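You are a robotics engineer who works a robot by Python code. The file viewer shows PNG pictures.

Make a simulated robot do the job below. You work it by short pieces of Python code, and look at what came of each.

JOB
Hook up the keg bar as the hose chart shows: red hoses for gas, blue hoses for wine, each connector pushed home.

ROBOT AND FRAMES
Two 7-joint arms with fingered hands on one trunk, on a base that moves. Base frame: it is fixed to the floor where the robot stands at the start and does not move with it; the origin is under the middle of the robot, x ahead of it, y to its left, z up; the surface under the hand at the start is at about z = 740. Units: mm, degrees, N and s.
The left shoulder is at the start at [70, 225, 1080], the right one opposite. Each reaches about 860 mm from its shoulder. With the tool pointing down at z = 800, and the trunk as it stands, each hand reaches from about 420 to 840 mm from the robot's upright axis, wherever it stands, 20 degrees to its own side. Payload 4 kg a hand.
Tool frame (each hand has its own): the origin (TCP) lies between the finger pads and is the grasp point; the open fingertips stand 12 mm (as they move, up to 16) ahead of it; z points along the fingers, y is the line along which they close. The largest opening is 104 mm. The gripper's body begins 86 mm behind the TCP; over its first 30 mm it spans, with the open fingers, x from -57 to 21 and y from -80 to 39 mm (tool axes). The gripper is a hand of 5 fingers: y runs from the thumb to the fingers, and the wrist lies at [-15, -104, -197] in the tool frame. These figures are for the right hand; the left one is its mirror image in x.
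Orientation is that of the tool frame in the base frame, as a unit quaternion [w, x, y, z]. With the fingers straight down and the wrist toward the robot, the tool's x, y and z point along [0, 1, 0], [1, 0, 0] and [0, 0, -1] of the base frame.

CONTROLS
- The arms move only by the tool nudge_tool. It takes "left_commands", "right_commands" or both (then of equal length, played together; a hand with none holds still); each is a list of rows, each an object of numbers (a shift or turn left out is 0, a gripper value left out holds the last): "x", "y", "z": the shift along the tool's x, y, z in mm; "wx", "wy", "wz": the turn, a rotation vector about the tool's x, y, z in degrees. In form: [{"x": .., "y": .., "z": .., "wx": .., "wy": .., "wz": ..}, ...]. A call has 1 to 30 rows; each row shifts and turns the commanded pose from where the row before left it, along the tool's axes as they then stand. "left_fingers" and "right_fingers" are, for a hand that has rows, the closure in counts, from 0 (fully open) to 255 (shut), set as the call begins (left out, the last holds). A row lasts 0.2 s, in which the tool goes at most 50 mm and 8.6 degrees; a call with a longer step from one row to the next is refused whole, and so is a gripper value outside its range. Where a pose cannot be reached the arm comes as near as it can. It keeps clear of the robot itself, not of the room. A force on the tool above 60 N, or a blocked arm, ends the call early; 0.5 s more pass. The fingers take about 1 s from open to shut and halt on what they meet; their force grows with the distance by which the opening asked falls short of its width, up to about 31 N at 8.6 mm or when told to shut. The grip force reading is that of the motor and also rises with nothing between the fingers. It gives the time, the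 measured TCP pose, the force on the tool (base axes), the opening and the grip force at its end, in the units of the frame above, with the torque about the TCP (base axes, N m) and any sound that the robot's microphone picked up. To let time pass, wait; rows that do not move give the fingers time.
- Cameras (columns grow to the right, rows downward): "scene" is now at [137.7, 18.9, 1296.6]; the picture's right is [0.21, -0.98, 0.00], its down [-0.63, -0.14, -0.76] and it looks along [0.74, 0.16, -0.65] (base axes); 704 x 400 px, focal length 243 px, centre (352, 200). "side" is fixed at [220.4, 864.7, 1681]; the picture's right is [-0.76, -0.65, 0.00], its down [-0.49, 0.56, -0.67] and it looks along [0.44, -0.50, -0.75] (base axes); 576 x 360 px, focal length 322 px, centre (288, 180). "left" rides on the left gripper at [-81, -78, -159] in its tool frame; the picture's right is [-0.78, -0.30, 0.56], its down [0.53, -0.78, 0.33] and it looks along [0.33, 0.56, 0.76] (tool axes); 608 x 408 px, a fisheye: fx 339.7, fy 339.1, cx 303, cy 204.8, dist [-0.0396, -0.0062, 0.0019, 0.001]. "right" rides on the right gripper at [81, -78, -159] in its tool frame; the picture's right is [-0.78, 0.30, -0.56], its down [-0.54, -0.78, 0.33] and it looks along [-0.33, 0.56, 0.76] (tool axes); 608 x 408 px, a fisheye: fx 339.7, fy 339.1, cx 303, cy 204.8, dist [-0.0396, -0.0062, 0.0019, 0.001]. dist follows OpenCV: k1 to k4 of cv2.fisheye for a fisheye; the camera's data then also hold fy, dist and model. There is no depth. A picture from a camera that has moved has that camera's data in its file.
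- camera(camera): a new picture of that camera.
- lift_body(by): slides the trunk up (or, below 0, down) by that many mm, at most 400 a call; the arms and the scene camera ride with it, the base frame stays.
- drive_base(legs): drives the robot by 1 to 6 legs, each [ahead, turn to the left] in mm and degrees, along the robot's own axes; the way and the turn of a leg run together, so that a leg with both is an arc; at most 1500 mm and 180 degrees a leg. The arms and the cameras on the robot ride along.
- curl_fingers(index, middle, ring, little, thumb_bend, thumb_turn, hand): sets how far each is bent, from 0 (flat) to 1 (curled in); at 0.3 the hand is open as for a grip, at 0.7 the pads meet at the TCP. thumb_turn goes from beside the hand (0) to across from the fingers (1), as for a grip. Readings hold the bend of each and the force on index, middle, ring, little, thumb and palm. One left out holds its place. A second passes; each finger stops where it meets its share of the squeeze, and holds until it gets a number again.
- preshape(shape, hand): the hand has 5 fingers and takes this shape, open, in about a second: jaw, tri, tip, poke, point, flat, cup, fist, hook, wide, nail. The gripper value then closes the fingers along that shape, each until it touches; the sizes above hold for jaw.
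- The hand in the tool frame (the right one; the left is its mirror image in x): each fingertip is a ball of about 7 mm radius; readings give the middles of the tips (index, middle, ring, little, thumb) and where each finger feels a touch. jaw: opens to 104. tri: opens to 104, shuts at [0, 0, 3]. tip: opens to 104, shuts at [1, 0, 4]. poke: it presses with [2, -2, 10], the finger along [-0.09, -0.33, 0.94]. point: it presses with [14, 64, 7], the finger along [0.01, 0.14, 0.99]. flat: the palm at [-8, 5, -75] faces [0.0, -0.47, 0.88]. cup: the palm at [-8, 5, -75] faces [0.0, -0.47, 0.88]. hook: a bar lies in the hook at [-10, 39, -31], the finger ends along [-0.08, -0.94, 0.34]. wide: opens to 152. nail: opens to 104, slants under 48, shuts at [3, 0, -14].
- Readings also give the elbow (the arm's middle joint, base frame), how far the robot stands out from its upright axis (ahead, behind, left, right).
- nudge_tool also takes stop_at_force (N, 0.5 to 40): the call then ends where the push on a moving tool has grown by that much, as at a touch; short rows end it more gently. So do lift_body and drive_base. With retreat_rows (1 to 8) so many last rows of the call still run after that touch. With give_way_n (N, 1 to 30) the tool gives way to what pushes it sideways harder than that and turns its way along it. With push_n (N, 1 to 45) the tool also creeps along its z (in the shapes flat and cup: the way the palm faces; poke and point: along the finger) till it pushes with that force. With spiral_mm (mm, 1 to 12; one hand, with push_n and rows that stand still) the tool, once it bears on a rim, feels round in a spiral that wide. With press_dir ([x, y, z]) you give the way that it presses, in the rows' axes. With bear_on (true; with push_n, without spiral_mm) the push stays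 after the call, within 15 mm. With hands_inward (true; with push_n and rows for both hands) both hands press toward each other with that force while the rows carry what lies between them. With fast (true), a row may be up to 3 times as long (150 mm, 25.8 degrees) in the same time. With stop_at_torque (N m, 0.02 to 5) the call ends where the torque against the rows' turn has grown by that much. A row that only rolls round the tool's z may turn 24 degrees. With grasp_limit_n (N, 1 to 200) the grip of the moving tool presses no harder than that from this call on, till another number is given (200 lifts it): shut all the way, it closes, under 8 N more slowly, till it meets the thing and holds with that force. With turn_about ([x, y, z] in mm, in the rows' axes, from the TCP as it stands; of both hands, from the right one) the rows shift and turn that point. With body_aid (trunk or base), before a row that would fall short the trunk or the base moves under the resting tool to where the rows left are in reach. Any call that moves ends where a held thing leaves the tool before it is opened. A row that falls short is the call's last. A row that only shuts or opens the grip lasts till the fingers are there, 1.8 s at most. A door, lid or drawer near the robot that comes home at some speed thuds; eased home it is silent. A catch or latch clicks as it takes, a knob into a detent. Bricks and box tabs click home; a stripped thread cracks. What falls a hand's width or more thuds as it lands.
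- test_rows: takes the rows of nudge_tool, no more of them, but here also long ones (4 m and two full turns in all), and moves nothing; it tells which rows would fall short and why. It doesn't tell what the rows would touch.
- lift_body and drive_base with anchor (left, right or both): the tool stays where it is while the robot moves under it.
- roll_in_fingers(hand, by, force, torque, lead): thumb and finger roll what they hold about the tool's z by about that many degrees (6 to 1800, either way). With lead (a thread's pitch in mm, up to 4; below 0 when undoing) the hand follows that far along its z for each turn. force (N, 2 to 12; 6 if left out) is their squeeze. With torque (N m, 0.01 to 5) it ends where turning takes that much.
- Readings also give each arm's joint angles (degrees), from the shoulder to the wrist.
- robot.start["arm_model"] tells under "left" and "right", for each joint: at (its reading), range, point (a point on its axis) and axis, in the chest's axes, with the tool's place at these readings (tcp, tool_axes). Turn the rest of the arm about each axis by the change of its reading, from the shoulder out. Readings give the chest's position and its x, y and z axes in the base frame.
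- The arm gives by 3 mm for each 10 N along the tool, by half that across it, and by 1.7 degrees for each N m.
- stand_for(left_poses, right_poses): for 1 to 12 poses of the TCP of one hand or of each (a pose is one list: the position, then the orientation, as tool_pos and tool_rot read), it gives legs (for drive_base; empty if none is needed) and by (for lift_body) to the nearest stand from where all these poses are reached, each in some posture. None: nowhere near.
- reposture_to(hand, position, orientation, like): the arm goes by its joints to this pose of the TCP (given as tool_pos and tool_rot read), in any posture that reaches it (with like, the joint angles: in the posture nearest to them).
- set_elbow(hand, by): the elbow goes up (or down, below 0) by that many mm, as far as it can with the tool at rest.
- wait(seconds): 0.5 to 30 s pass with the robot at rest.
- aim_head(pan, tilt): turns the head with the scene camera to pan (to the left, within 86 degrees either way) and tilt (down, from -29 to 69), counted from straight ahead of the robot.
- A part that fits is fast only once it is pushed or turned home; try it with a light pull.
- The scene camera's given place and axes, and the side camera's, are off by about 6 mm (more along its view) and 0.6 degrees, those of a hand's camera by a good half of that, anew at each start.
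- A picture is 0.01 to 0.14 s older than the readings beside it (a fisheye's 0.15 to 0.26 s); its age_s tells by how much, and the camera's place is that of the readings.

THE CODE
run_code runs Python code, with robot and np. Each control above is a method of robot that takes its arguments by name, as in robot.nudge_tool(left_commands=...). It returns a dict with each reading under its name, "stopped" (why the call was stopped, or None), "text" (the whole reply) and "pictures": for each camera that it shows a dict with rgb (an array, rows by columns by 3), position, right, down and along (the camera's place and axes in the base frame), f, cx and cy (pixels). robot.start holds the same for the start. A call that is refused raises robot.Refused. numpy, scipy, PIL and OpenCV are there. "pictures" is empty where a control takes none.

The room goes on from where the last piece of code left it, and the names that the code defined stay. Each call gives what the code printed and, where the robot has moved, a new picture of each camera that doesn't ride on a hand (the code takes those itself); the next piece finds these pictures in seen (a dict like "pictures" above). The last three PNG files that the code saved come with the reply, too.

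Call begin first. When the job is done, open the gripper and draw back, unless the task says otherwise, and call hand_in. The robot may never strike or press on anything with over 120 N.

Request:
begin()

```text
The code runs in /workdir/runs/start0.
t: 0.0
left_tool_pos: [408.5, 304.3, 1217.4]
left_tool_rot: [0.001, 0.707, 0.707, 0.0]
left_force: [0.3, -0.1, 0.1]
left_torque: [0.01, 0.03, -0.01]
left_finger_gap: 103.7
left_grip_force: 0.2
left_shape: jaw
left_bend: [0.3, 0.3, 0.3, 0.3, 0.3, 0.97]
left_finger forces: [0.0, 0.1, 0.0, 0.1, 0.1, 0.1]
left_fingertips: [[-6.0, 57.8, 3.0], [11.3, 59.3, 4.1], [27.2, 59.8, -0.2], [43.8, 56.9, -19.2], [-0.1, -59.1, 2.1]]
left_joint angles: [121.2, 60.7, -59.6, 105.9, 94.4, -115.2, 45.5]
left_elbow: [216.5, 503.2, 1178.2]
right_tool_pos: [511.3, -137.7, 1239.4]
right_tool_rot: [0.001, 0.707, 0.707, -0.001]
right_force: [0.5, 0.0, -0.5]
right_torque: [0.02, 0.05, 0.0]
right_finger_gap: 103.7
right_grip_force: 0.0
right_shape: jaw
right_bend: [0.3, 0.3, 0.3, 0.3, 0.3, 0.97]
right_finger forces: [0.0, 0.1, 0.0, 0.0, 0.0, 0.0]
right_fingertips: [[6.0, 57.8, 3.0], [-10.9, 58.9, 4.3], [-28.1, 58.1, 0.3], [-41.9, 56.3, -19.0], [-0.8, -59.1, 2.0]]
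right_joint angles: [116.6, 28.0, -59.0, 85.8, -102.1, 114.9, -127.4]
right_elbow: [331.5, -364.5, 1227.1]
trunk travel left (down, up): [-575.0, 365.0]
robot x, y, heading: [2.4, -1.7, -0.1]
stands out: [587.0, 270.0, 581.0, 445.0]
chest position: [-0.0, -0.5, 1080.2]
chest axes: [[1.0, 0.0, -0.0002], [0.0, 1.0, -0.0001], [0.0002, 0.0001, 1.0]]
head pan, tilt: [12.1, 40.4]
at 0 s; pictures: scene, side
```

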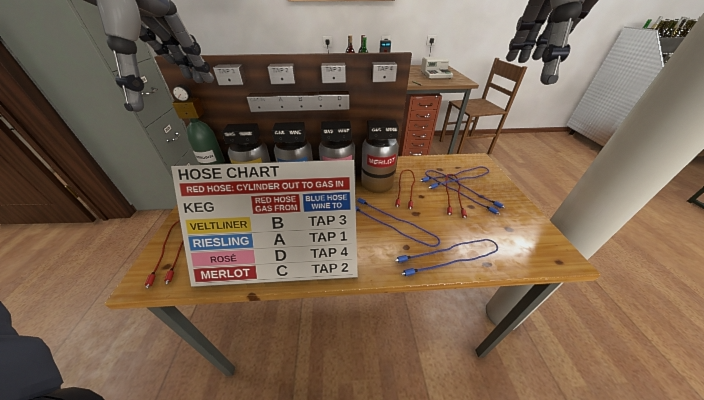

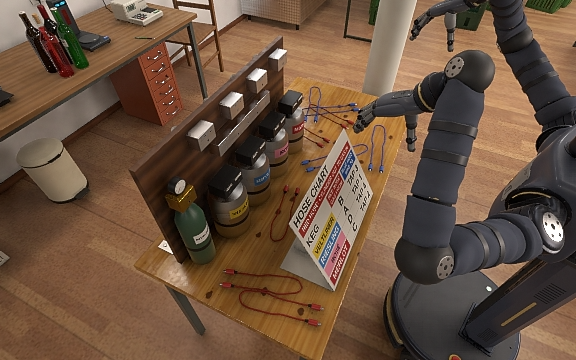

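```python
import numpy as np, cv2, time, json
from PIL import Image
print(robot.start.keys())
print(robot.start['arm_model'])
def save(img,name,s=1,crop=None):
    a=img['rgb'] if isinstance(img,dict) else img
    if crop: a=a[crop[1]:crop[3],crop[0]:crop[2]]
    a=np.ascontiguousarray(a).astype(np.uint8)
    if s!=1: a=cv2.resize(a,None,fx=s,fy=s,interpolation=cv2.INTER_CUBIC)
    Image.fromarray(a).save(name)
P=robot.start['pictures']
for k in P: print(k,{a:b for a,b in P[k].items() if a!='rgb'})
save(P['scene'],'a.png',3,(120,30,560,320))
save(P['side'],'b.png',3,(100,20,440,360))
```

```text
dict_keys(['stopped', 'text', 't', 'left_tool_pos', 'left_tool_rot', 'left_force', 'left_torque', 'left_finger_gap', 'left_grip_force', 'left_shape', 'left_bend', 'left_finger forces', 'left_fingertips', 'left_joint angles', 'left_elbow', 'right_tool_pos', 'right_tool_rot', 'right_force', 'right_torque', 'right_finger_gap', 'right_grip_force', 'right_shape', 'right_bend', 'right_finger forces', 'right_fingertips', 'right_joint angles', 'right_elbow', 'trunk travel left (down, up)', 'robot x, y, heading', 'stands out', 'chest position', 'chest axes', 'head pan, tilt', 'pictures', 'arm_model'])
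{'left': {'at': [121.22, 60.69, -59.57, 105.93, 94.44, -115.17, 45.48], 'range': [[-66.0, 170.0], [-23.0, 147.0], [-147.0, 147.0], [2.0, 144.0], [-164.0, 164.0], [-115.0, 115.0], [-172.0, 172.0]], 'point': [[69.8, 154.9, 0.1], [69.8, 224.9, 0.1], [111.3, 311.2, 25.2], [215.6, 504.2, 100.3], [250.6, 454.6, 181.3], [303.5, 318.6, 333.4], [336.6, 318.6, 289.5]], 'axis': [[0.0, -1.0, -0.0001], [-0.5184, -0.0001, 0.8551], [-0.4187, -0.8719, -0.2539], [0.8247, -0.2479, -0.5084], [-0.2508, 0.6452, -0.7216], [-0.5693, -0.7013, -0.4292], [-0.6019, 0.0, 0.7985]], 'slides': [False, False, False, False, False, False, False], 'tcp': [408.0, 303.6, 136.2], 'tool_axes': [[-0.0001, 1.0, 0.0], [1.0, 0.0001, 0.0002], [0.0002, 0.0, -1.0]]}, 'right': {'at': [116.61, 28.04, -59.04, 85.81, -102.1, 114.86, -127.43], 'range': [[-66.0, 170.0], [-23.0, 147.0], [-147.0, 147.0], [2.0, 144.0], [-164.0, 164.0], [-115.0, 115.0], [-172.0, 172.0]], 'point': [[69.8, -155.1, 0.1], [69.8, -225.1, 0.1], [147.9, -271.6, 39.2], [332.8, -365.1, 143.3], [366.9, -304.1, 216.5], [406.4, -152.3, 357.3], [439.5, -152.2, 313.4]], 'axis': [[0.0, -1.0, -0.0001], [0.448, 0.0001, -0.894], [0.7891, -0.4702, 0.3954], [-0.6004, -0.4541, 0.6582], [0.1872, 0.7204, 0.6678], [-0.6344, 0.6077, -0.4778], [0.6018, 0.0003, -0.7986]], 'slides': [False, False, False, False, False, False, False], 'tcp': [510.8, -137.2, 160.1], 'tool_axes': [[-0.0003, 1.0, 0.0002], [1.0, 0.0003, 0.0], [0.0, 0.0002, -1.0]]}}
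scene {'position': array([ 137.7,   18.9, 1296.6]), 'right': array([ 2.091e-01, -9.779e-01,  1.000e-04]), 'down': array([-0.6339, -0.1356, -0.7614]), 'along': array([ 0.7446,  0.1591, -0.6483]), 'f': 243.4, 'cx': 352.0, 'cy': 200.0, 'age_s': 0.036}
right {'position': array([ 432.3,  -54.1, 1398.8]), 'right': array([ 0.2959, -0.776 ,  0.557 ]), 'down': array([-0.7767, -0.535 , -0.3326]), 'along': array([ 0.5561, -0.3342, -0.7609]), 'f': 339.7, 'cx': 303.0, 'cy': 204.8, 'fy': 339.1, 'dist': array([-0.0396, -0.0062,  0.0019,  0.001 ]), 'model': 'fisheye', 'age_s': 0.23}
left {'position': array([ 332.7,  221.7, 1374.7]), 'right': array([-0.2966, -0.7762, -0.5564]), 'down': array([-0.7762,  0.5353, -0.333 ]), 'along': array([ 0.5563,  0.3331, -0.7613]), 'f': 339.7, 'cx': 303.0, 'cy': 204.8, 'fy': 339.1, 'dist': array([-0.0396, -0.0062,  0.0019,  0.001 ]), 'model': 'fisheye', 'age_s': 0.192}
side {'position': array([ 220.4,  864.7, 1681. ]), 'right': array([-0.756 , -0.6546,  0.    ]), 'down': array([-0.4883,  0.5639, -0.666 ]), 'along': array([ 0.436 , -0.5035, -0.7459]), 'f': 322.0, 'cx': 288.0, 'cy': 180.0, 'age_s': 0.104}
at 0 s; pictures: a.png, b.png
```

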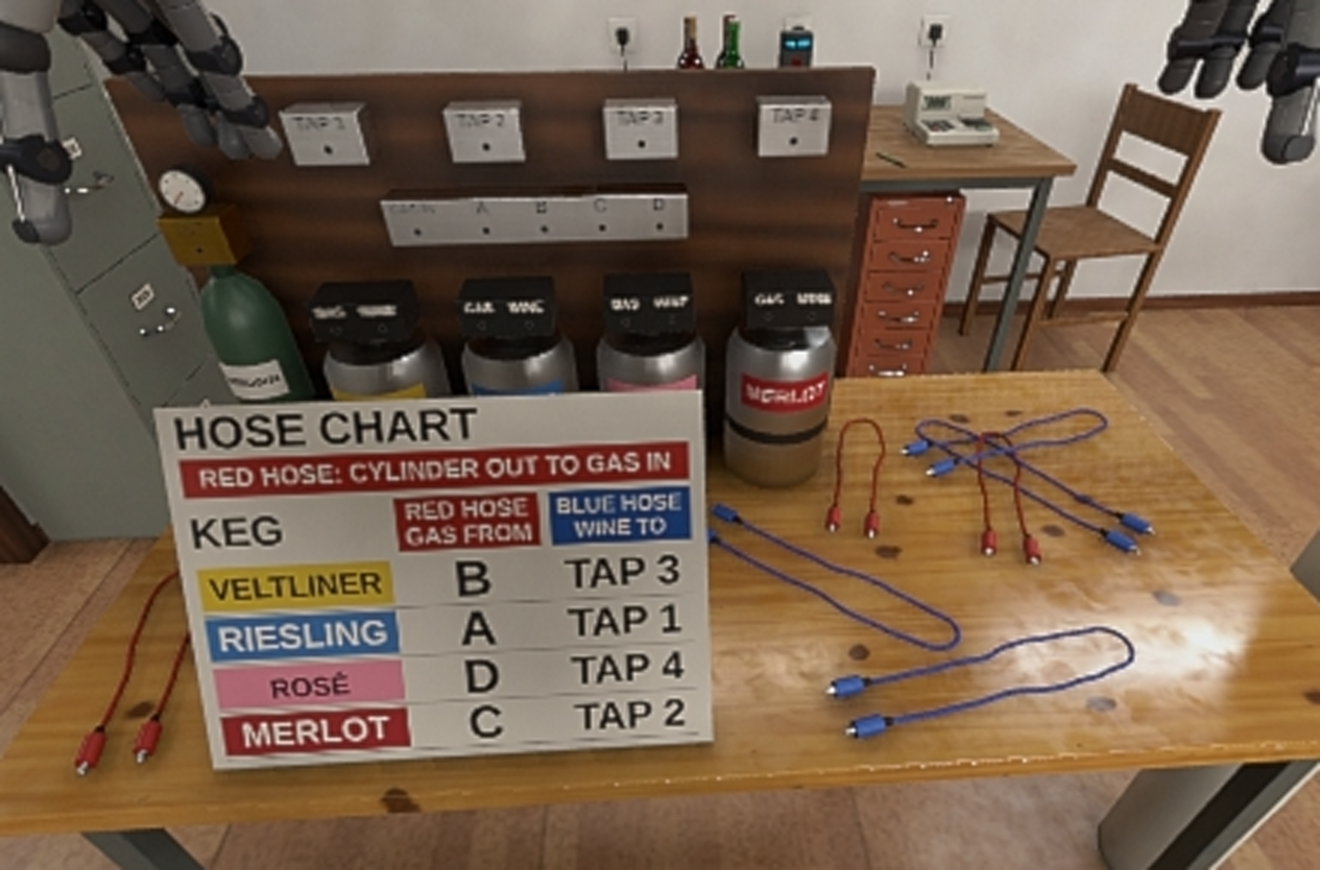

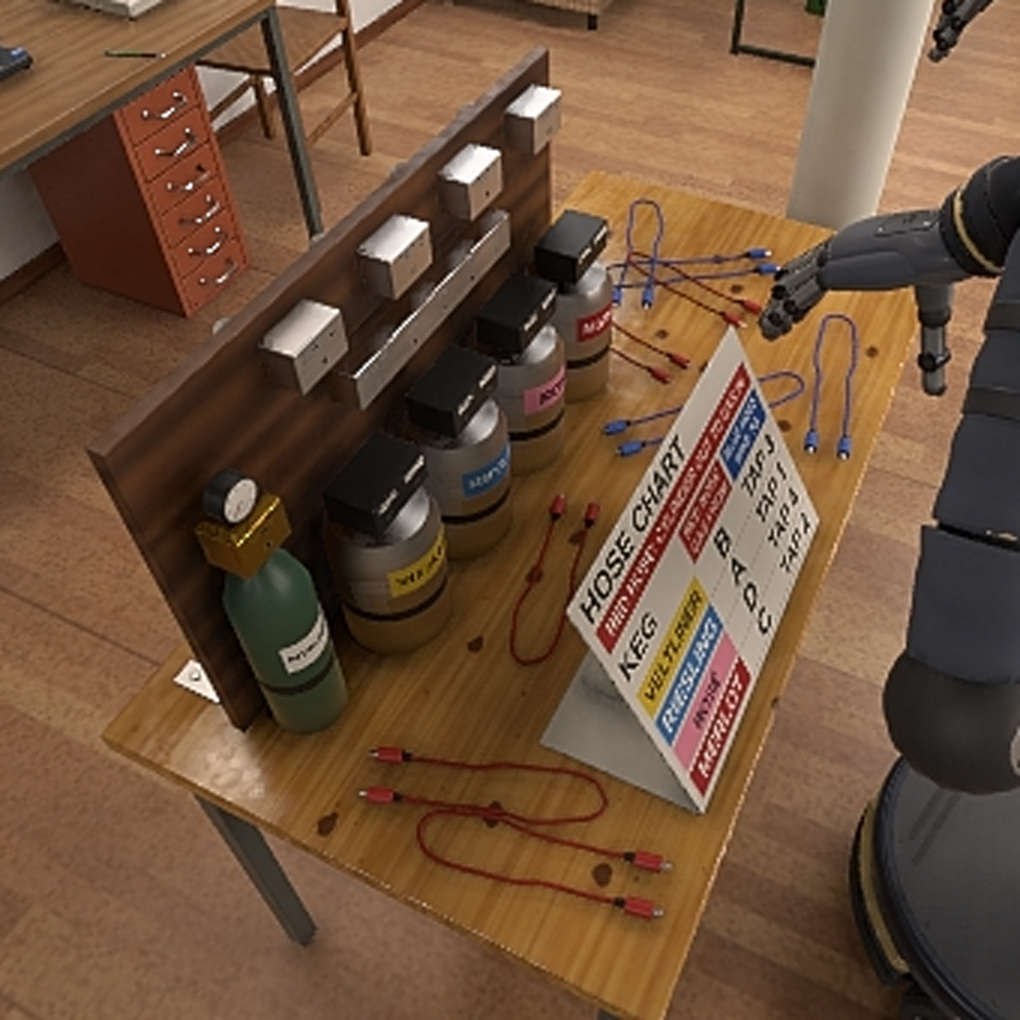

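```python
save(P['left'],'a.png',2); save(P['right'],'b.png',2)
def ray(c,u,v):
    x=(u-c['cx'])/c['f']; y=(v-c['cy'])/c.get('fy',c['f'])
    if c.get('model')=='fisheye':
        td=np.hypot(x,y); k=c['dist']; t=td
        for _ in range(12):
            t=td/(1+k[0]*t**2+k[1]*t**4+k[2]*t**6+k[3]*t**8)
        if td<1e-9: d=np.array([0,0,1.])
        else: d=np.array([np.sin(t)*x/td,np.sin(t)*y/td,np.cos(t)])
    else: d=np.array([x,y,1.])
    w=d[0]*np.array(c['right'])+d[1]*np.array(c['down'])+d[2]*np.array(c['along'])
    return np.array(c['position'],float),w/np.linalg.norm(w)
def proj(c,p):
    d=np.array(p,float)-c['position']
    x,y,z=d@c['right'],d@c['down'],d@c['along']
    if c.get('model')=='fisheye':
        r=np.hypot(x,y); t=np.arctan2(r,z); k=c['dist']
        td=t*(1+k[0]*t**2+k[1]*t**4+k[2]*t**6+k[3]*t**8)
        return np.array([c['cx']+c['f']*td*x/r,c['cy']+c['fy']*td*y/r])
    return np.array([c['cx']+c['f']*x/z,c['cy']+c['f']*y/z])
def onplane(c,u,v,z=740,n=(0,0,1)):
    o,d=ray(c,u,v); n=np.array(n,float)
    return o+d*(z-o@n)/(d@n)
def tri(obs):
    A=np.zeros((3,3)); b=np.zeros(3); R=[]
    for c,u,v in obs:
        o,d=ray(c,u,v); M=np.eye(3)-np.outer(d,d); A+=M; b+=M@o; R.append((o,M))
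    p=np.linalg.solve(A,b)
    return p,[round(float(np.linalg.norm(M@(p-o))),1) for o,M in R]
np.set_printoptions(precision=1,suppress=True,linewidth=160)
sc=lambda u,v:(P['scene'],120+(u+.5)/3-.5,30+(v+.5)/3-.5)
sd=lambda u,v:(P['side'],100+(u+.5)/3-.5,20+(v+.5)/3-.5)
for n,a,b in [('tap1',(328,149),(329,358)),('tap2',(487,147),(416,265)),('tap3',(641,144),(486,186)),('tap4',(793,141),(548,125)),('chartTL',(154,408),(567,608)),('chartTR',(701,391),(731,326)),('chartBL',(216,770),(704,811)),('chartBR',(714,741),(819,520)),('boardTL',(106,80),(100,455)),('boardTR',(875,67),(549,50)),('tableFR',(1102,371),(597,171)),('gauge',(181,192),(240,499)),('blue',(870,726),(844,446))]:
    print(n,*tri([sc(*a),sd(*b)]))
for uv in [(0,835),(1320,755),(1102,371),(170,530)]: print(uv,onplane(*sc(*uv)))
for uv in [(105,740),(650,1015),(597,171),(910,300)]: print(uv,onplane(*sd(*uv)))
```

```text
tap1 [ 798.2  513.7 1114.2] [5.8, 5.8]
tap2 [ 839.2  370.8 1114.6] [6.9, 6.9]
tap3 [ 881.9  229.3 1116.2] [8.9, 8.9]
tap4 [ 920.8   86.7 1115.7] [7.6, 7.6]
chartTL [ 516.5  516.6 1001.2] [5.7, 5.7]
chartTR [ 625.4  117.9 1000.9] [4.2, 4.2]
chartBL [371.9 474.9 742. ] [3.3, 3.3]
chartBR [481.3  76.4 745.9] [2.4, 2.4]
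boardTL [ 791.  723. 1164.] [5.0, 5.0]
boardTR [ 977.7   19.8 1167.8] [3.3, 3.3]
tableFR [1216.  -373.7  746.3] [1.2, 1.2]
gauge [ 752.4  652.4 1080.2] [6.2, 6.2]
blue [521.5 -52.7 749.9] [2.7, 2.7]
(0, 835) [286.5 601.5 740. ]
(1320, 755) [ 576.2 -425.4  740. ]
(1102, 371) [1226.1 -377.   740. ]
(170, 530) [618.5 736.4 740. ]
(105, 740) [897.4 823.4 740. ]
(650, 1015) [304.5 654.1 740. ]
(597, 171) [1224.1 -383.9  740. ]
(910, 300) [ 610.5 -412.4  740. ]
at 0 s; pictures: a.png, b.png
```

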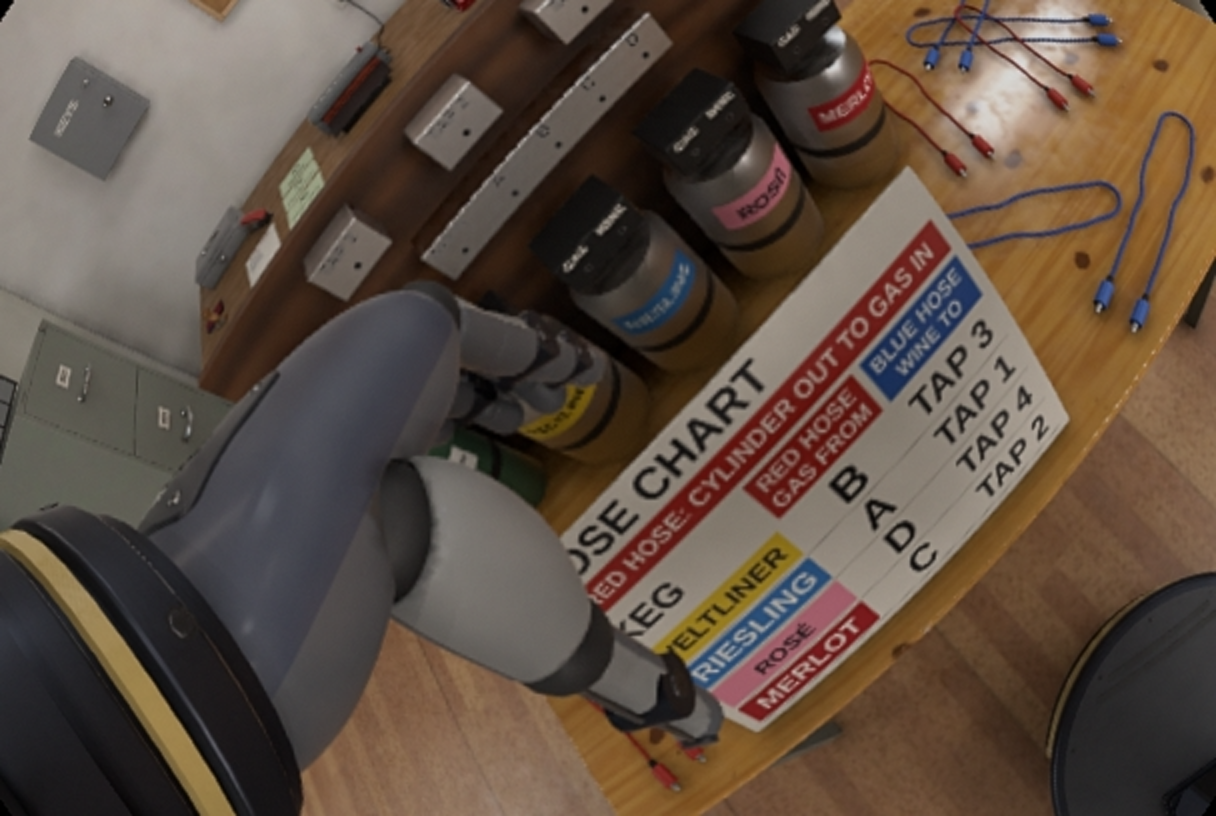

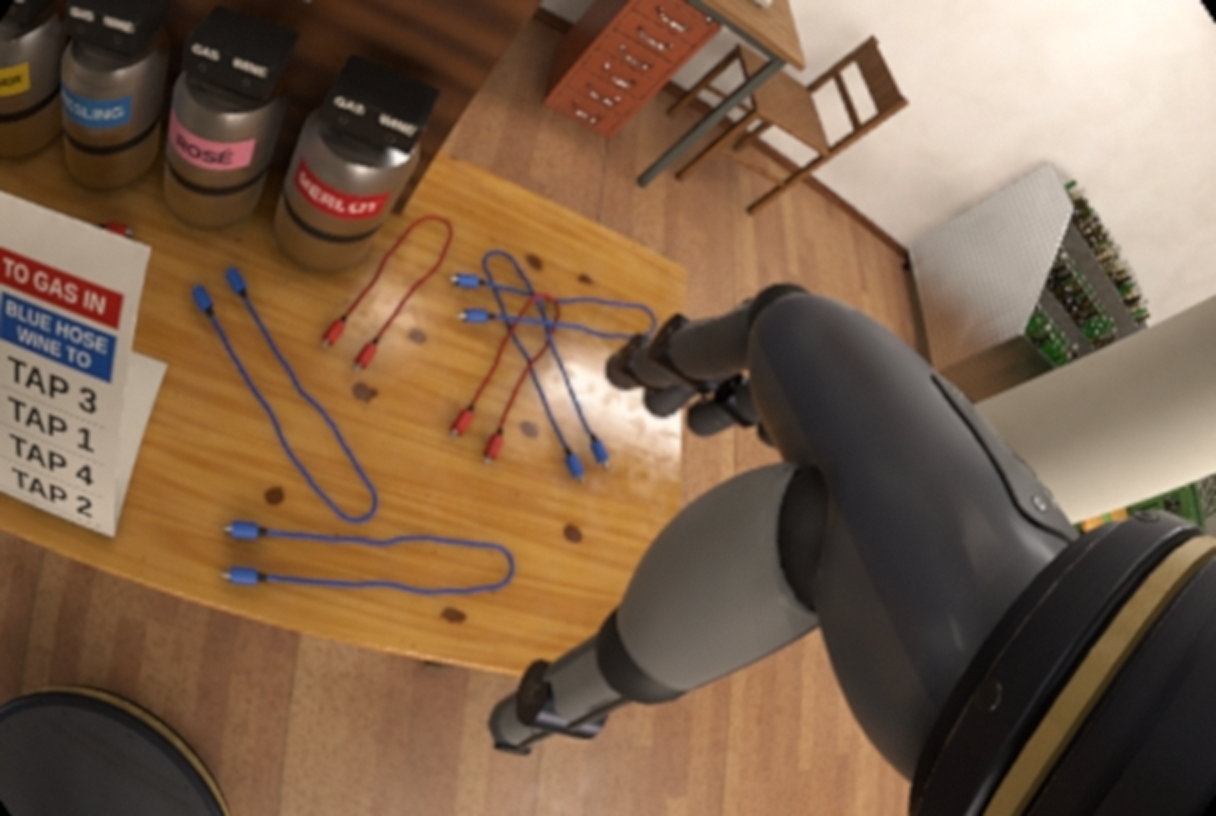

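```python
from scipy.spatial.transform import Rotation as Rot, Slerp
import pickle
TH=np.radians(15.4)
RT=np.array([[np.cos(TH),-np.sin(TH),0],[np.sin(TH),np.cos(TH),0],[0,0,1]])  # table->base
toT=lambda p: np.array(p,float)@RT
toB=lambda p: RT@np.array(p,float)
S=dict(robot.start)
def upd(r):
    global S
    S.update({k:v for k,v in r.items() if k!='pictures'}); return r
def q2R(q): return Rot.from_quat([q[1],q[2],q[3],q[0]]).as_matrix()
def R2q(R):
    q=Rot.from_matrix(R).as_quat(); return [float(q[3]),float(q[0]),float(q[1]),float(q[2])]
def pose(h):  # table frame
    return toT(S[h+'_tool_pos']), RT.T@q2R(S[h+'_tool_rot'])
PICS=[]
def camT(c):
    c=dict(c)
    for k in ('position','right','down','along'): c[k]=toT(c[k])
    return c
def pic(name):
    r=robot.camera(camera=name); upd(r)
    c=camT(r['pictures'][name]); c['name']=name; c['S']=dict(S); c['id']=len(PICS)
    if name in('left','right'): c['tool']=pose(name)
    PICS.append(c); return c
r=upd(robot.drive_base(legs=[[0,15.4]])); print(r['text'])
r=upd(robot.lift_body(by=200)); 
r=upd(robot.aim_head(pan=0,tilt=48)); print(r['text'])
c=pic('scene'); save(c,'a.png',3,(130,40,600,360))
r=robot.camera(camera='left'); print(r.keys()); print(r['text'])
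```

```text
t: 1.5
left_tool_pos: [312.4, 400.7, 1215.7]
left_tool_rot: [0.0, 0.604, 0.797, 0.001]
left_force: [0.0, -0.5, 0.9]
left_torque: [0.0, -0.01, -0.02]
left_finger_gap: 103.7
left_grip_force: 0.1
left_shape: jaw
left_bend: [0.3, 0.3, 0.3, 0.3, 0.3, 0.97]
left_finger forces: [0.0, 0.0, 0.0, 0.0, 0.0, 0.0]
left_fingertips: [[-6.0, 57.8, 3.0], [11.3, 59.3, 4.1], [27.2, 59.8, -0.2], [43.8, 56.9, -19.2], [-0.1, -59.1, 2.1]]
left_joint angles: [121.2, 60.7, -59.5, 105.9, 94.4, -115.2, 45.4]
left_elbow: [72.6, 542.4, 1181.9]
right_tool_pos: [530.1, 4.0, 1239.5]
right_tool_rot: [0.0, 0.604, 0.797, 0.0]
right_force: [0.1, -0.7, 0.5]
right_torque: [0.01, -0.02, 0.01]
right_finger_gap: 103.7
right_grip_force: 0.1
right_shape: jaw
right_bend: [0.3, 0.3, 0.3, 0.3, 0.3, 0.97]
right_finger forces: [0.1, 0.1, 0.1, 0.0, 0.0, 0.0]
right_fingertips: [[6.0, 57.8, 3.0], [-10.9, 58.9, 4.3], [-28.1, 58.1, 0.3], [-41.9, 56.3, -19.0], [-0.8, -59.1, 2.0]]
right_joint angles: [116.7, 28.0, -59.1, 85.7, -102.1, 114.9, -127.5]
right_elbow: [420.5, -261.4, 1224.0]
trunk travel left (down, up): [-575.0, 365.0]
robot x, y, heading: [0.6, 1.6, 15.9]
stands out: [588.0, 270.0, 580.0, 446.0]
chest position: [0.2, 0.2, 1080.5]
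chest axes: [[0.9633, 0.2683, -0.0003], [-0.2683, 0.9633, 0.0009], [0.0005, -0.0008, 1.0]]
head pan, tilt: [12.1, 40.4]
t: 5.6
left_tool_pos: [311.7, 402.5, 1415.2]
left_tool_rot: [0.0, 0.605, 0.796, 0.001]
left_force: [0.4, 0.4, -0.1]
left_torque: [-0.01, -0.05, -0.02]
left_finger_gap: 103.7
left_grip_force: 0.1
left_shape: jaw
left_bend: [0.3, 0.3, 0.3, 0.3, 0.3, 0.97]
left_finger forces: [0.1, 0.0, 0.0, 0.0, 0.1, 0.0]
left_fingertips: [[-6.0, 57.8, 3.0], [11.3, 59.3, 4.1], [27.2, 59.8, -0.2], [43.8, 56.9, -19.2], [-0.1, -59.1, 2.1]]
left_joint angles: [120.9, 60.7, -59.2, 105.9, 94.3, -115.3, 45.4]
left_elbow: [73.7, 544.3, 1376.8]
right_tool_pos: [530.1, 5.8, 1440.5]
right_tool_rot: [0.0, 0.604, 0.797, 0.0]
right_force: [0.8, -1.1, 0.0]
right_torque: [-0.02, 0.0, 0.01]
right_finger_gap: 103.7
right_grip_force: 0.1
right_shape: jaw
right_bend: [0.3, 0.3, 0.3, 0.3, 0.3, 0.97]
right_finger forces: [0.0, 0.1, 0.0, 0.0, 0.1, 0.0]
right_fingertips: [[6.0, 57.8, 3.0], [-10.9, 58.9, 4.3], [-28.1, 58.1, 0.3], [-41.9, 56.3, -19.0], [-0.8, -59.1, 2.0]]
right_joint angles: [116.7, 28.0, -59.1, 85.7, -102.0, 114.9, -127.4]
right_elbow: [419.6, -263.3, 1423.8]
trunk travel left (down, up): [-775.0, 165.0]
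robot x, y, heading: [0.6, 1.6, 15.8]
stands out: [587.0, 270.0, 581.0, 445.0]
chest position: [1.0, -0.3, 1280.8]
chest axes: [[0.9635, 0.2678, -0.0002], [-0.2678, 0.9635, -0.0001], [0.0001, 0.0002, 1.0]]
head pan, tilt: [0.0, 48.0]
dict_keys(['stopped', 'text', 'taken', 'pictures'])
taken
at 6 s; pictures: scene, side, a.png
```

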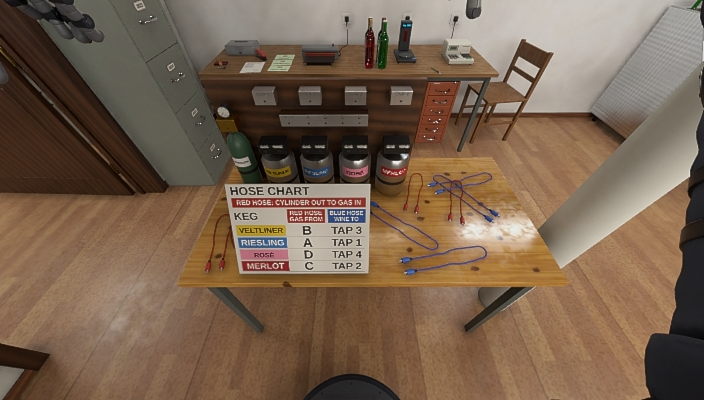

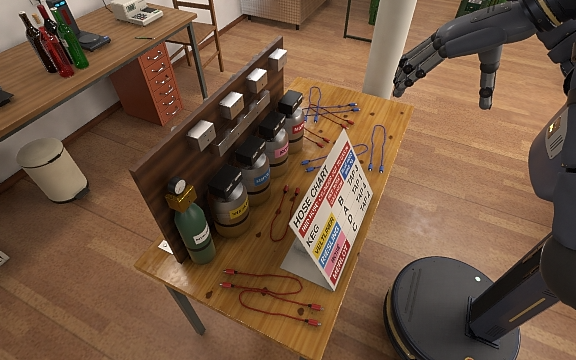

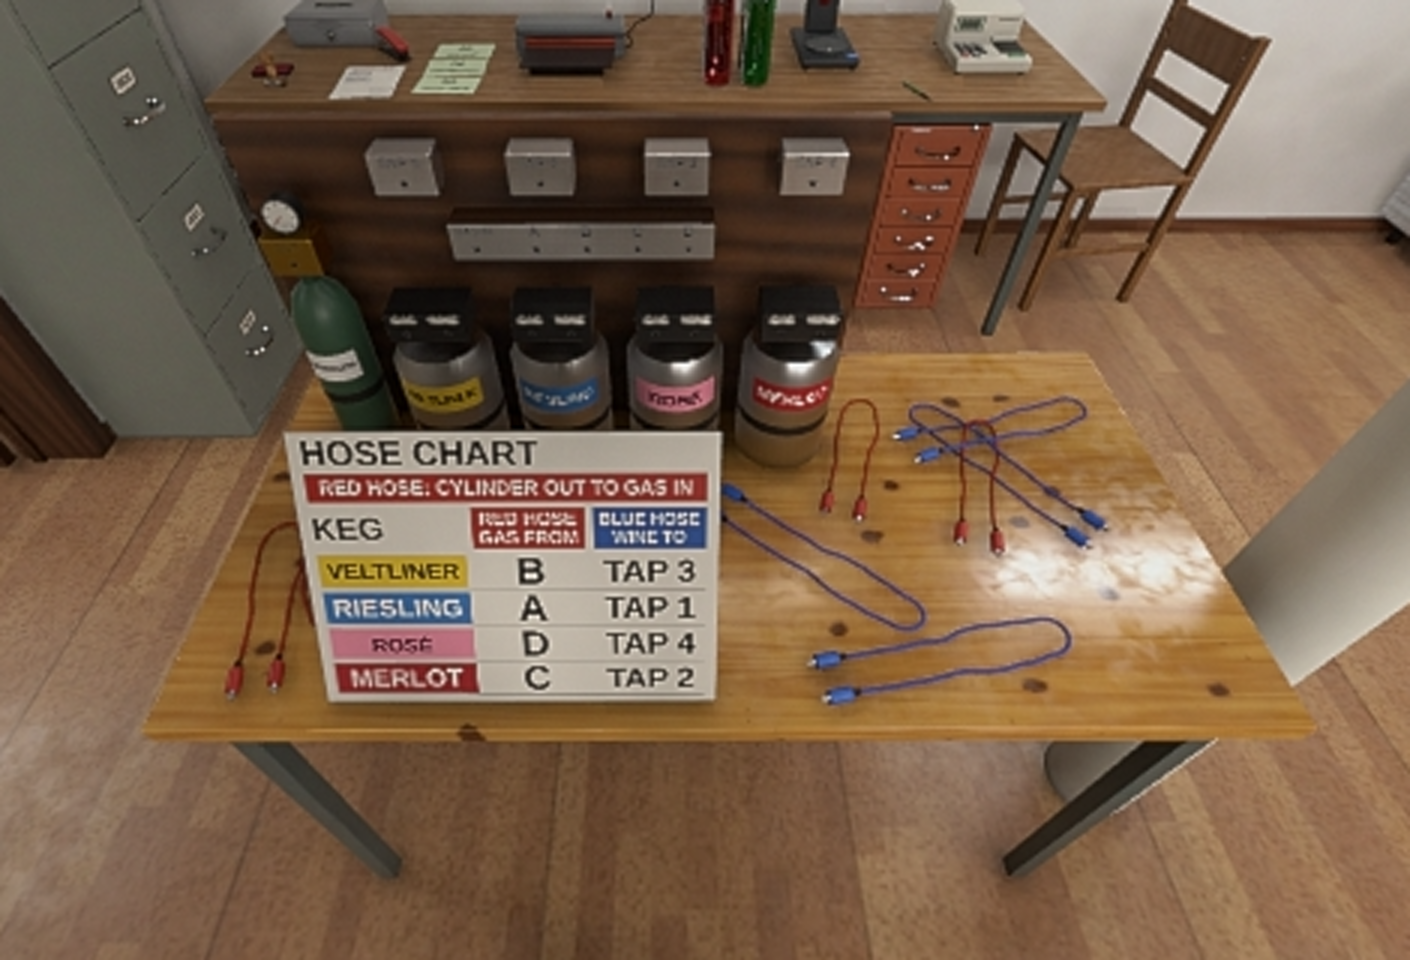

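```python
AM=robot.start['arm_model']
def rotm(a,t):
    K=np.array([[0,-a[2],a[1]],[a[2],0,-a[0]],[-a[1],a[0],0]])
    return np.eye(3)+np.sin(t)*K+(1-np.cos(t))*K@K
MD={}
for h in AM:
    m=AM[h]; ax=np.array(m['axis']); ax/=np.linalg.norm(ax,axis=1)[:,None]
    U,_,Vt=np.linalg.svd(np.array(m['tool_axes']).T)
    MD[h]=dict(at=np.array(m['at']),rng=np.array(m['range']),pt=np.array(m['point']),ax=ax,tcp=np.array(m['tcp']),R=U@Vt)
def fk(h,q,full=False):
    m=MD[h]; R=np.eye(3); t=np.zeros(3); pts=[]; axs=[]
    for i in range(7):
        pts.append(R@m['pt'][i]+t); axs.append(R@m['ax'][i])
        Ri=rotm(m['ax'][i],np.radians(q[i]-m['at'][i]))
        t=t+R@(m['pt'][i]-Ri@m['pt'][i]); R=R@Ri
    p=R@m['tcp']+t; Rt=R@m['R']
    return (p,Rt,np.array(pts),np.array(axs)) if full else (p,Rt)
def chest():
    return toT(S['chest position']), RT.T@np.array(S['chest axes']).T
def fkT(h,q=None,ch=None):
    if q is None: q=S[h+'_joint angles']
    cp,cR=ch or chest(); p,R,pts,ax=fk(h,q,True)
    return cp+cR@p,cR@R,cp+pts@cR.T
for h in AM:
    p,R,pts=fkT(h); print(h,p,pose(h)[0],pts[3],toT(S[h+'_elbow']))
    p,R,pts,ax=fk(h,MD[h]['at'],True); print((pts-p)@R)
    print(np.linalg.norm(np.diff(pts,axis=0),axis=1))
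c=PICS[0]; 
cc=lambda u,v:(c,130+(u+.5)/3-.5,40+(v+.5)/3-.5)
print(c['position'])
for uv in [(145,738),(1313,733),(1087,353)]: print(onplane(*cc(*uv)))
for uv in [(1045,765),(1075,800),(1110,815),(398,877),(1008,877)]: print('floor',onplane(*cc(*uv),z=0))
print('base',onplane(c,352,375,z=200), 'cab',onplane(c,205,185,z=0),onplane(c,45,357,z=450))
for n,uv in [('b',(825,660)),('b',(841,695)),('r',(828,502)),('r',(861,507)),('r',(961,531)),('r',(997,541)),('b',(1076,536)),('b',(1093,520)),('b',(908,433)),('b',(930,454)),('b',(733,492)),('r',(235,678)),('r',(276,671))]:
    print(n,onplane(*cc(*uv),z=748))
sdT=camT(P['side']); s2=lambda u,v:(sdT,100+(u+.5)/3-.5,20+(v+.5)/3-.5)
for n,uv in [('r',(389,754)),('r',(378,795)),('r',(650,861)),('r',(641,907)),('r',(558,507)),('r',(592,515)),('b',(617,428)),('b',(630,448)),('foot',(541,741)),('boardfoot',(243,728))]: print(n,onplane(*s2(*uv),z=745))
```

```text
left [ 408.4  304.7 1416.7] [ 407.4  305.3 1415.2] [ 215.7  504.2 1380.2] [ 215.6  505.2 1376.8]
[[-148.7 -338.2  136. ]
 [ -78.7 -338.2  136. ]
 [   7.6 -296.7  110.9]
 [ 200.6 -192.4   35.9]
 [ 151.  -157.4  -45.1]
 [  15.  -104.5 -197.2]
 [  15.   -71.4 -153.3]]
[ 70.   99.  231.9 101.2 210.8  55. ]
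right [ 511.8 -136.4 1441.1] [ 512.6 -135.2 1440.5] [ 334.4 -364.6 1424.5] [ 334.6 -365.3 1423.8]
[[ -17.8 -441.   160. ]
 [ -87.8 -441.   160. ]
 [-134.3 -362.9  120.9]
 [-227.8 -178.1   16.8]
 [-166.8 -144.   -56.4]
 [ -15.  -104.4 -197.2]
 [ -14.9  -71.3 -153.3]]
[ 70.   98.9 231.9 101.2 210.8  55. ]
[ 133.2    0.5 1484.9]
[442.1 545.2 740. ]
[ 450.4 -675.4  740. ]
[1086.3 -681.9  740. ]
floor [ 697.5 -764.4    0. ]
floor [ 629.  -799.8   -0. ]
floor [ 601.1 -857.2    0. ]
floor [489.3 495.8   0. ]
floor [ 491.9 -625.8    0. ]
base [274.7   0.7 200. ] cab [1642.4 1281.3    0. ] [ 297.8 1111.8  450. ]
b [ 529.2 -174.4  748. ]
b [ 487.7 -185.7  748. ]
r [ 759.8 -211.2  748. ]
r [ 751.3 -253.4  748. ]
r [ 711.5 -374.3  748. ]
r [ 695.6 -415.5  748. ]
b [ 703.8 -518.4  748. ]
b [ 730.  -550.1  748. ]
b [ 890.7 -345.6  748. ]
b [ 848.6 -367.3  748. ]
b [777.1 -86.5 748. ]
r [505.9 473.3 748. ]
r [514.4 431.5 748. ]
r [803.2 441.9 745. ]
r [789.4 484.3 745. ]
r [517.3 427.6 745. ]
r [508.8 470.7 745. ]
r [790.8  64.4 745. ]
r [746.4  57.9 745. ]
b [779.5 -97.5 745. ]
b [748.7 -70.3 745. ]
foot [667.4 361.  745. ]
boardfoot [958.5 483.4 745. ]
at 6 s; pictures: none, as the robot has not moved
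```

```python
def rv(R): return Rot.from_matrix(R).as_rotvec()
def ik(h,p,R,q0,ch=None,it=60):
    cp,cR=ch or chest(); pt=cR.T@(np.array(p,float)-cp); Rt=cR.T@R
    q=np.array(q0,float); lo=MD[h]['rng'][:,0]+1; hi=MD[h]['rng'][:,1]-1
    for i in range(it):
        pp,RR,pts,ax=fk(h,q,True)
        e=np.r_[pt-pp,200*rv(Rt@RR.T)]
        if np.linalg.norm(e)<0.3: return q,True
        J=np.vstack([np.cross(ax,pp-pts).T,200*ax.T])
        dq=np.degrees(J.T@np.linalg.solve(J@J.T+25*np.eye(6),e))
        bad=((q<=lo)&(dq<0))|((q>=hi)&(dq>0))
        if bad.any():
            J[:,bad]=0; dq=np.degrees(J.T@np.linalg.solve(J@J.T+25*np.eye(6),e))
        m=np.abs(dq).max()
        if m>25: dq*=25/m
        q=np.clip(q+dq,lo,hi)
    return q,False
def margin(h,q):
    r=MD[h]['rng']; return float(np.minimum(q-r[:,0],r[:,1]-q).min())
def brief(h=None):
    for k in ([h] if h else ['left','right']):
        p,R=pose(k); print(k,'p',p,'F',toT(S[k+'_force']),'gap',S[k+'_finger_gap'],'ff',S[k+'_finger forces'],'q',np.round(S[k+'_joint angles']).astype(int).tolist(),'el',toT(S[k+'_elbow']).round())
for sh in ['tri','nail','tip']:
    r=upd(robot.preshape(shape=sh,hand='left'))
    print(sh,S['left_bend'],S['left_fingertips'],S['left_finger_gap'])
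    r=upd(robot.nudge_tool(left_commands=[{}]*2,left_fingers=200))
    print(' 200',S['left_bend'],S['left_fingertips'],S['left_finger_gap'])
    c=pic('scene') if False else None
    c=pic('left'); save(c,sh+'.png',1.5)
    r=upd(robot.nudge_tool(left_commands=[{}]*2,left_fingers=0))
print(r['pictures'].keys())
```

```text
tri [0.31, 0.3, 0.92, 0.92, 0.3, 0.97] [[-8.7, 58.5, 3.5], [9.4, 59.5, 3.9], [25.4, -6.1, -50.4], [37.0, -7.6, -54.6], [-0.1, -59.1, 2.1]] 102.0
 200 [0.61, 0.62, 0.95, 0.96, 0.62, 1.0] [[-8.5, 19.1, 4.4], [8.6, 18.4, 3.8], [24.5, -6.5, -55.0], [36.7, -8.1, -61.9], [-0.3, -18.5, 3.3]] 22.3
nail [0.3, 0.91, 0.95, 0.96, 0.35, 0.97] [[-1.2, 58.3, 2.5], [8.6, -3.6, -44.5], [24.5, -6.5, -55.0], [36.7, -8.1, -61.9], [0.3, -58.8, 0.9]] 96.9
 200 [0.72, 0.93, 0.95, 0.96, 0.5, 1.0] [[-3.5, 19.1, -14.0], [8.8, -4.2, -47.8], [24.5, -6.5, -55.0], [36.7, -8.1, -61.9], [-2.9, -18.9, -15.0]] 22.4
tip [0.3, 0.93, 0.95, 0.96, 0.3, 0.97] [[0.4, 58.4, 2.4], [8.8, -4.2, -47.8], [24.5, -6.5, -55.0], [36.0, -7.2, -61.8], [-0.5, -58.7, 2.5]] 104.0
 200 [0.6, 0.93, 0.95, 0.96, 0.62, 1.0] [[-0.1, 17.8, 4.3], [8.8, -3.3, -46.9], [24.7, -7.0, -56.1], [35.6, -8.1, -62.1], [-0.4, -18.2, 2.5]] 20.5
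dict_keys([])
at 23 s; pictures: scene, side, tri.png, nail.png, tip.png
```

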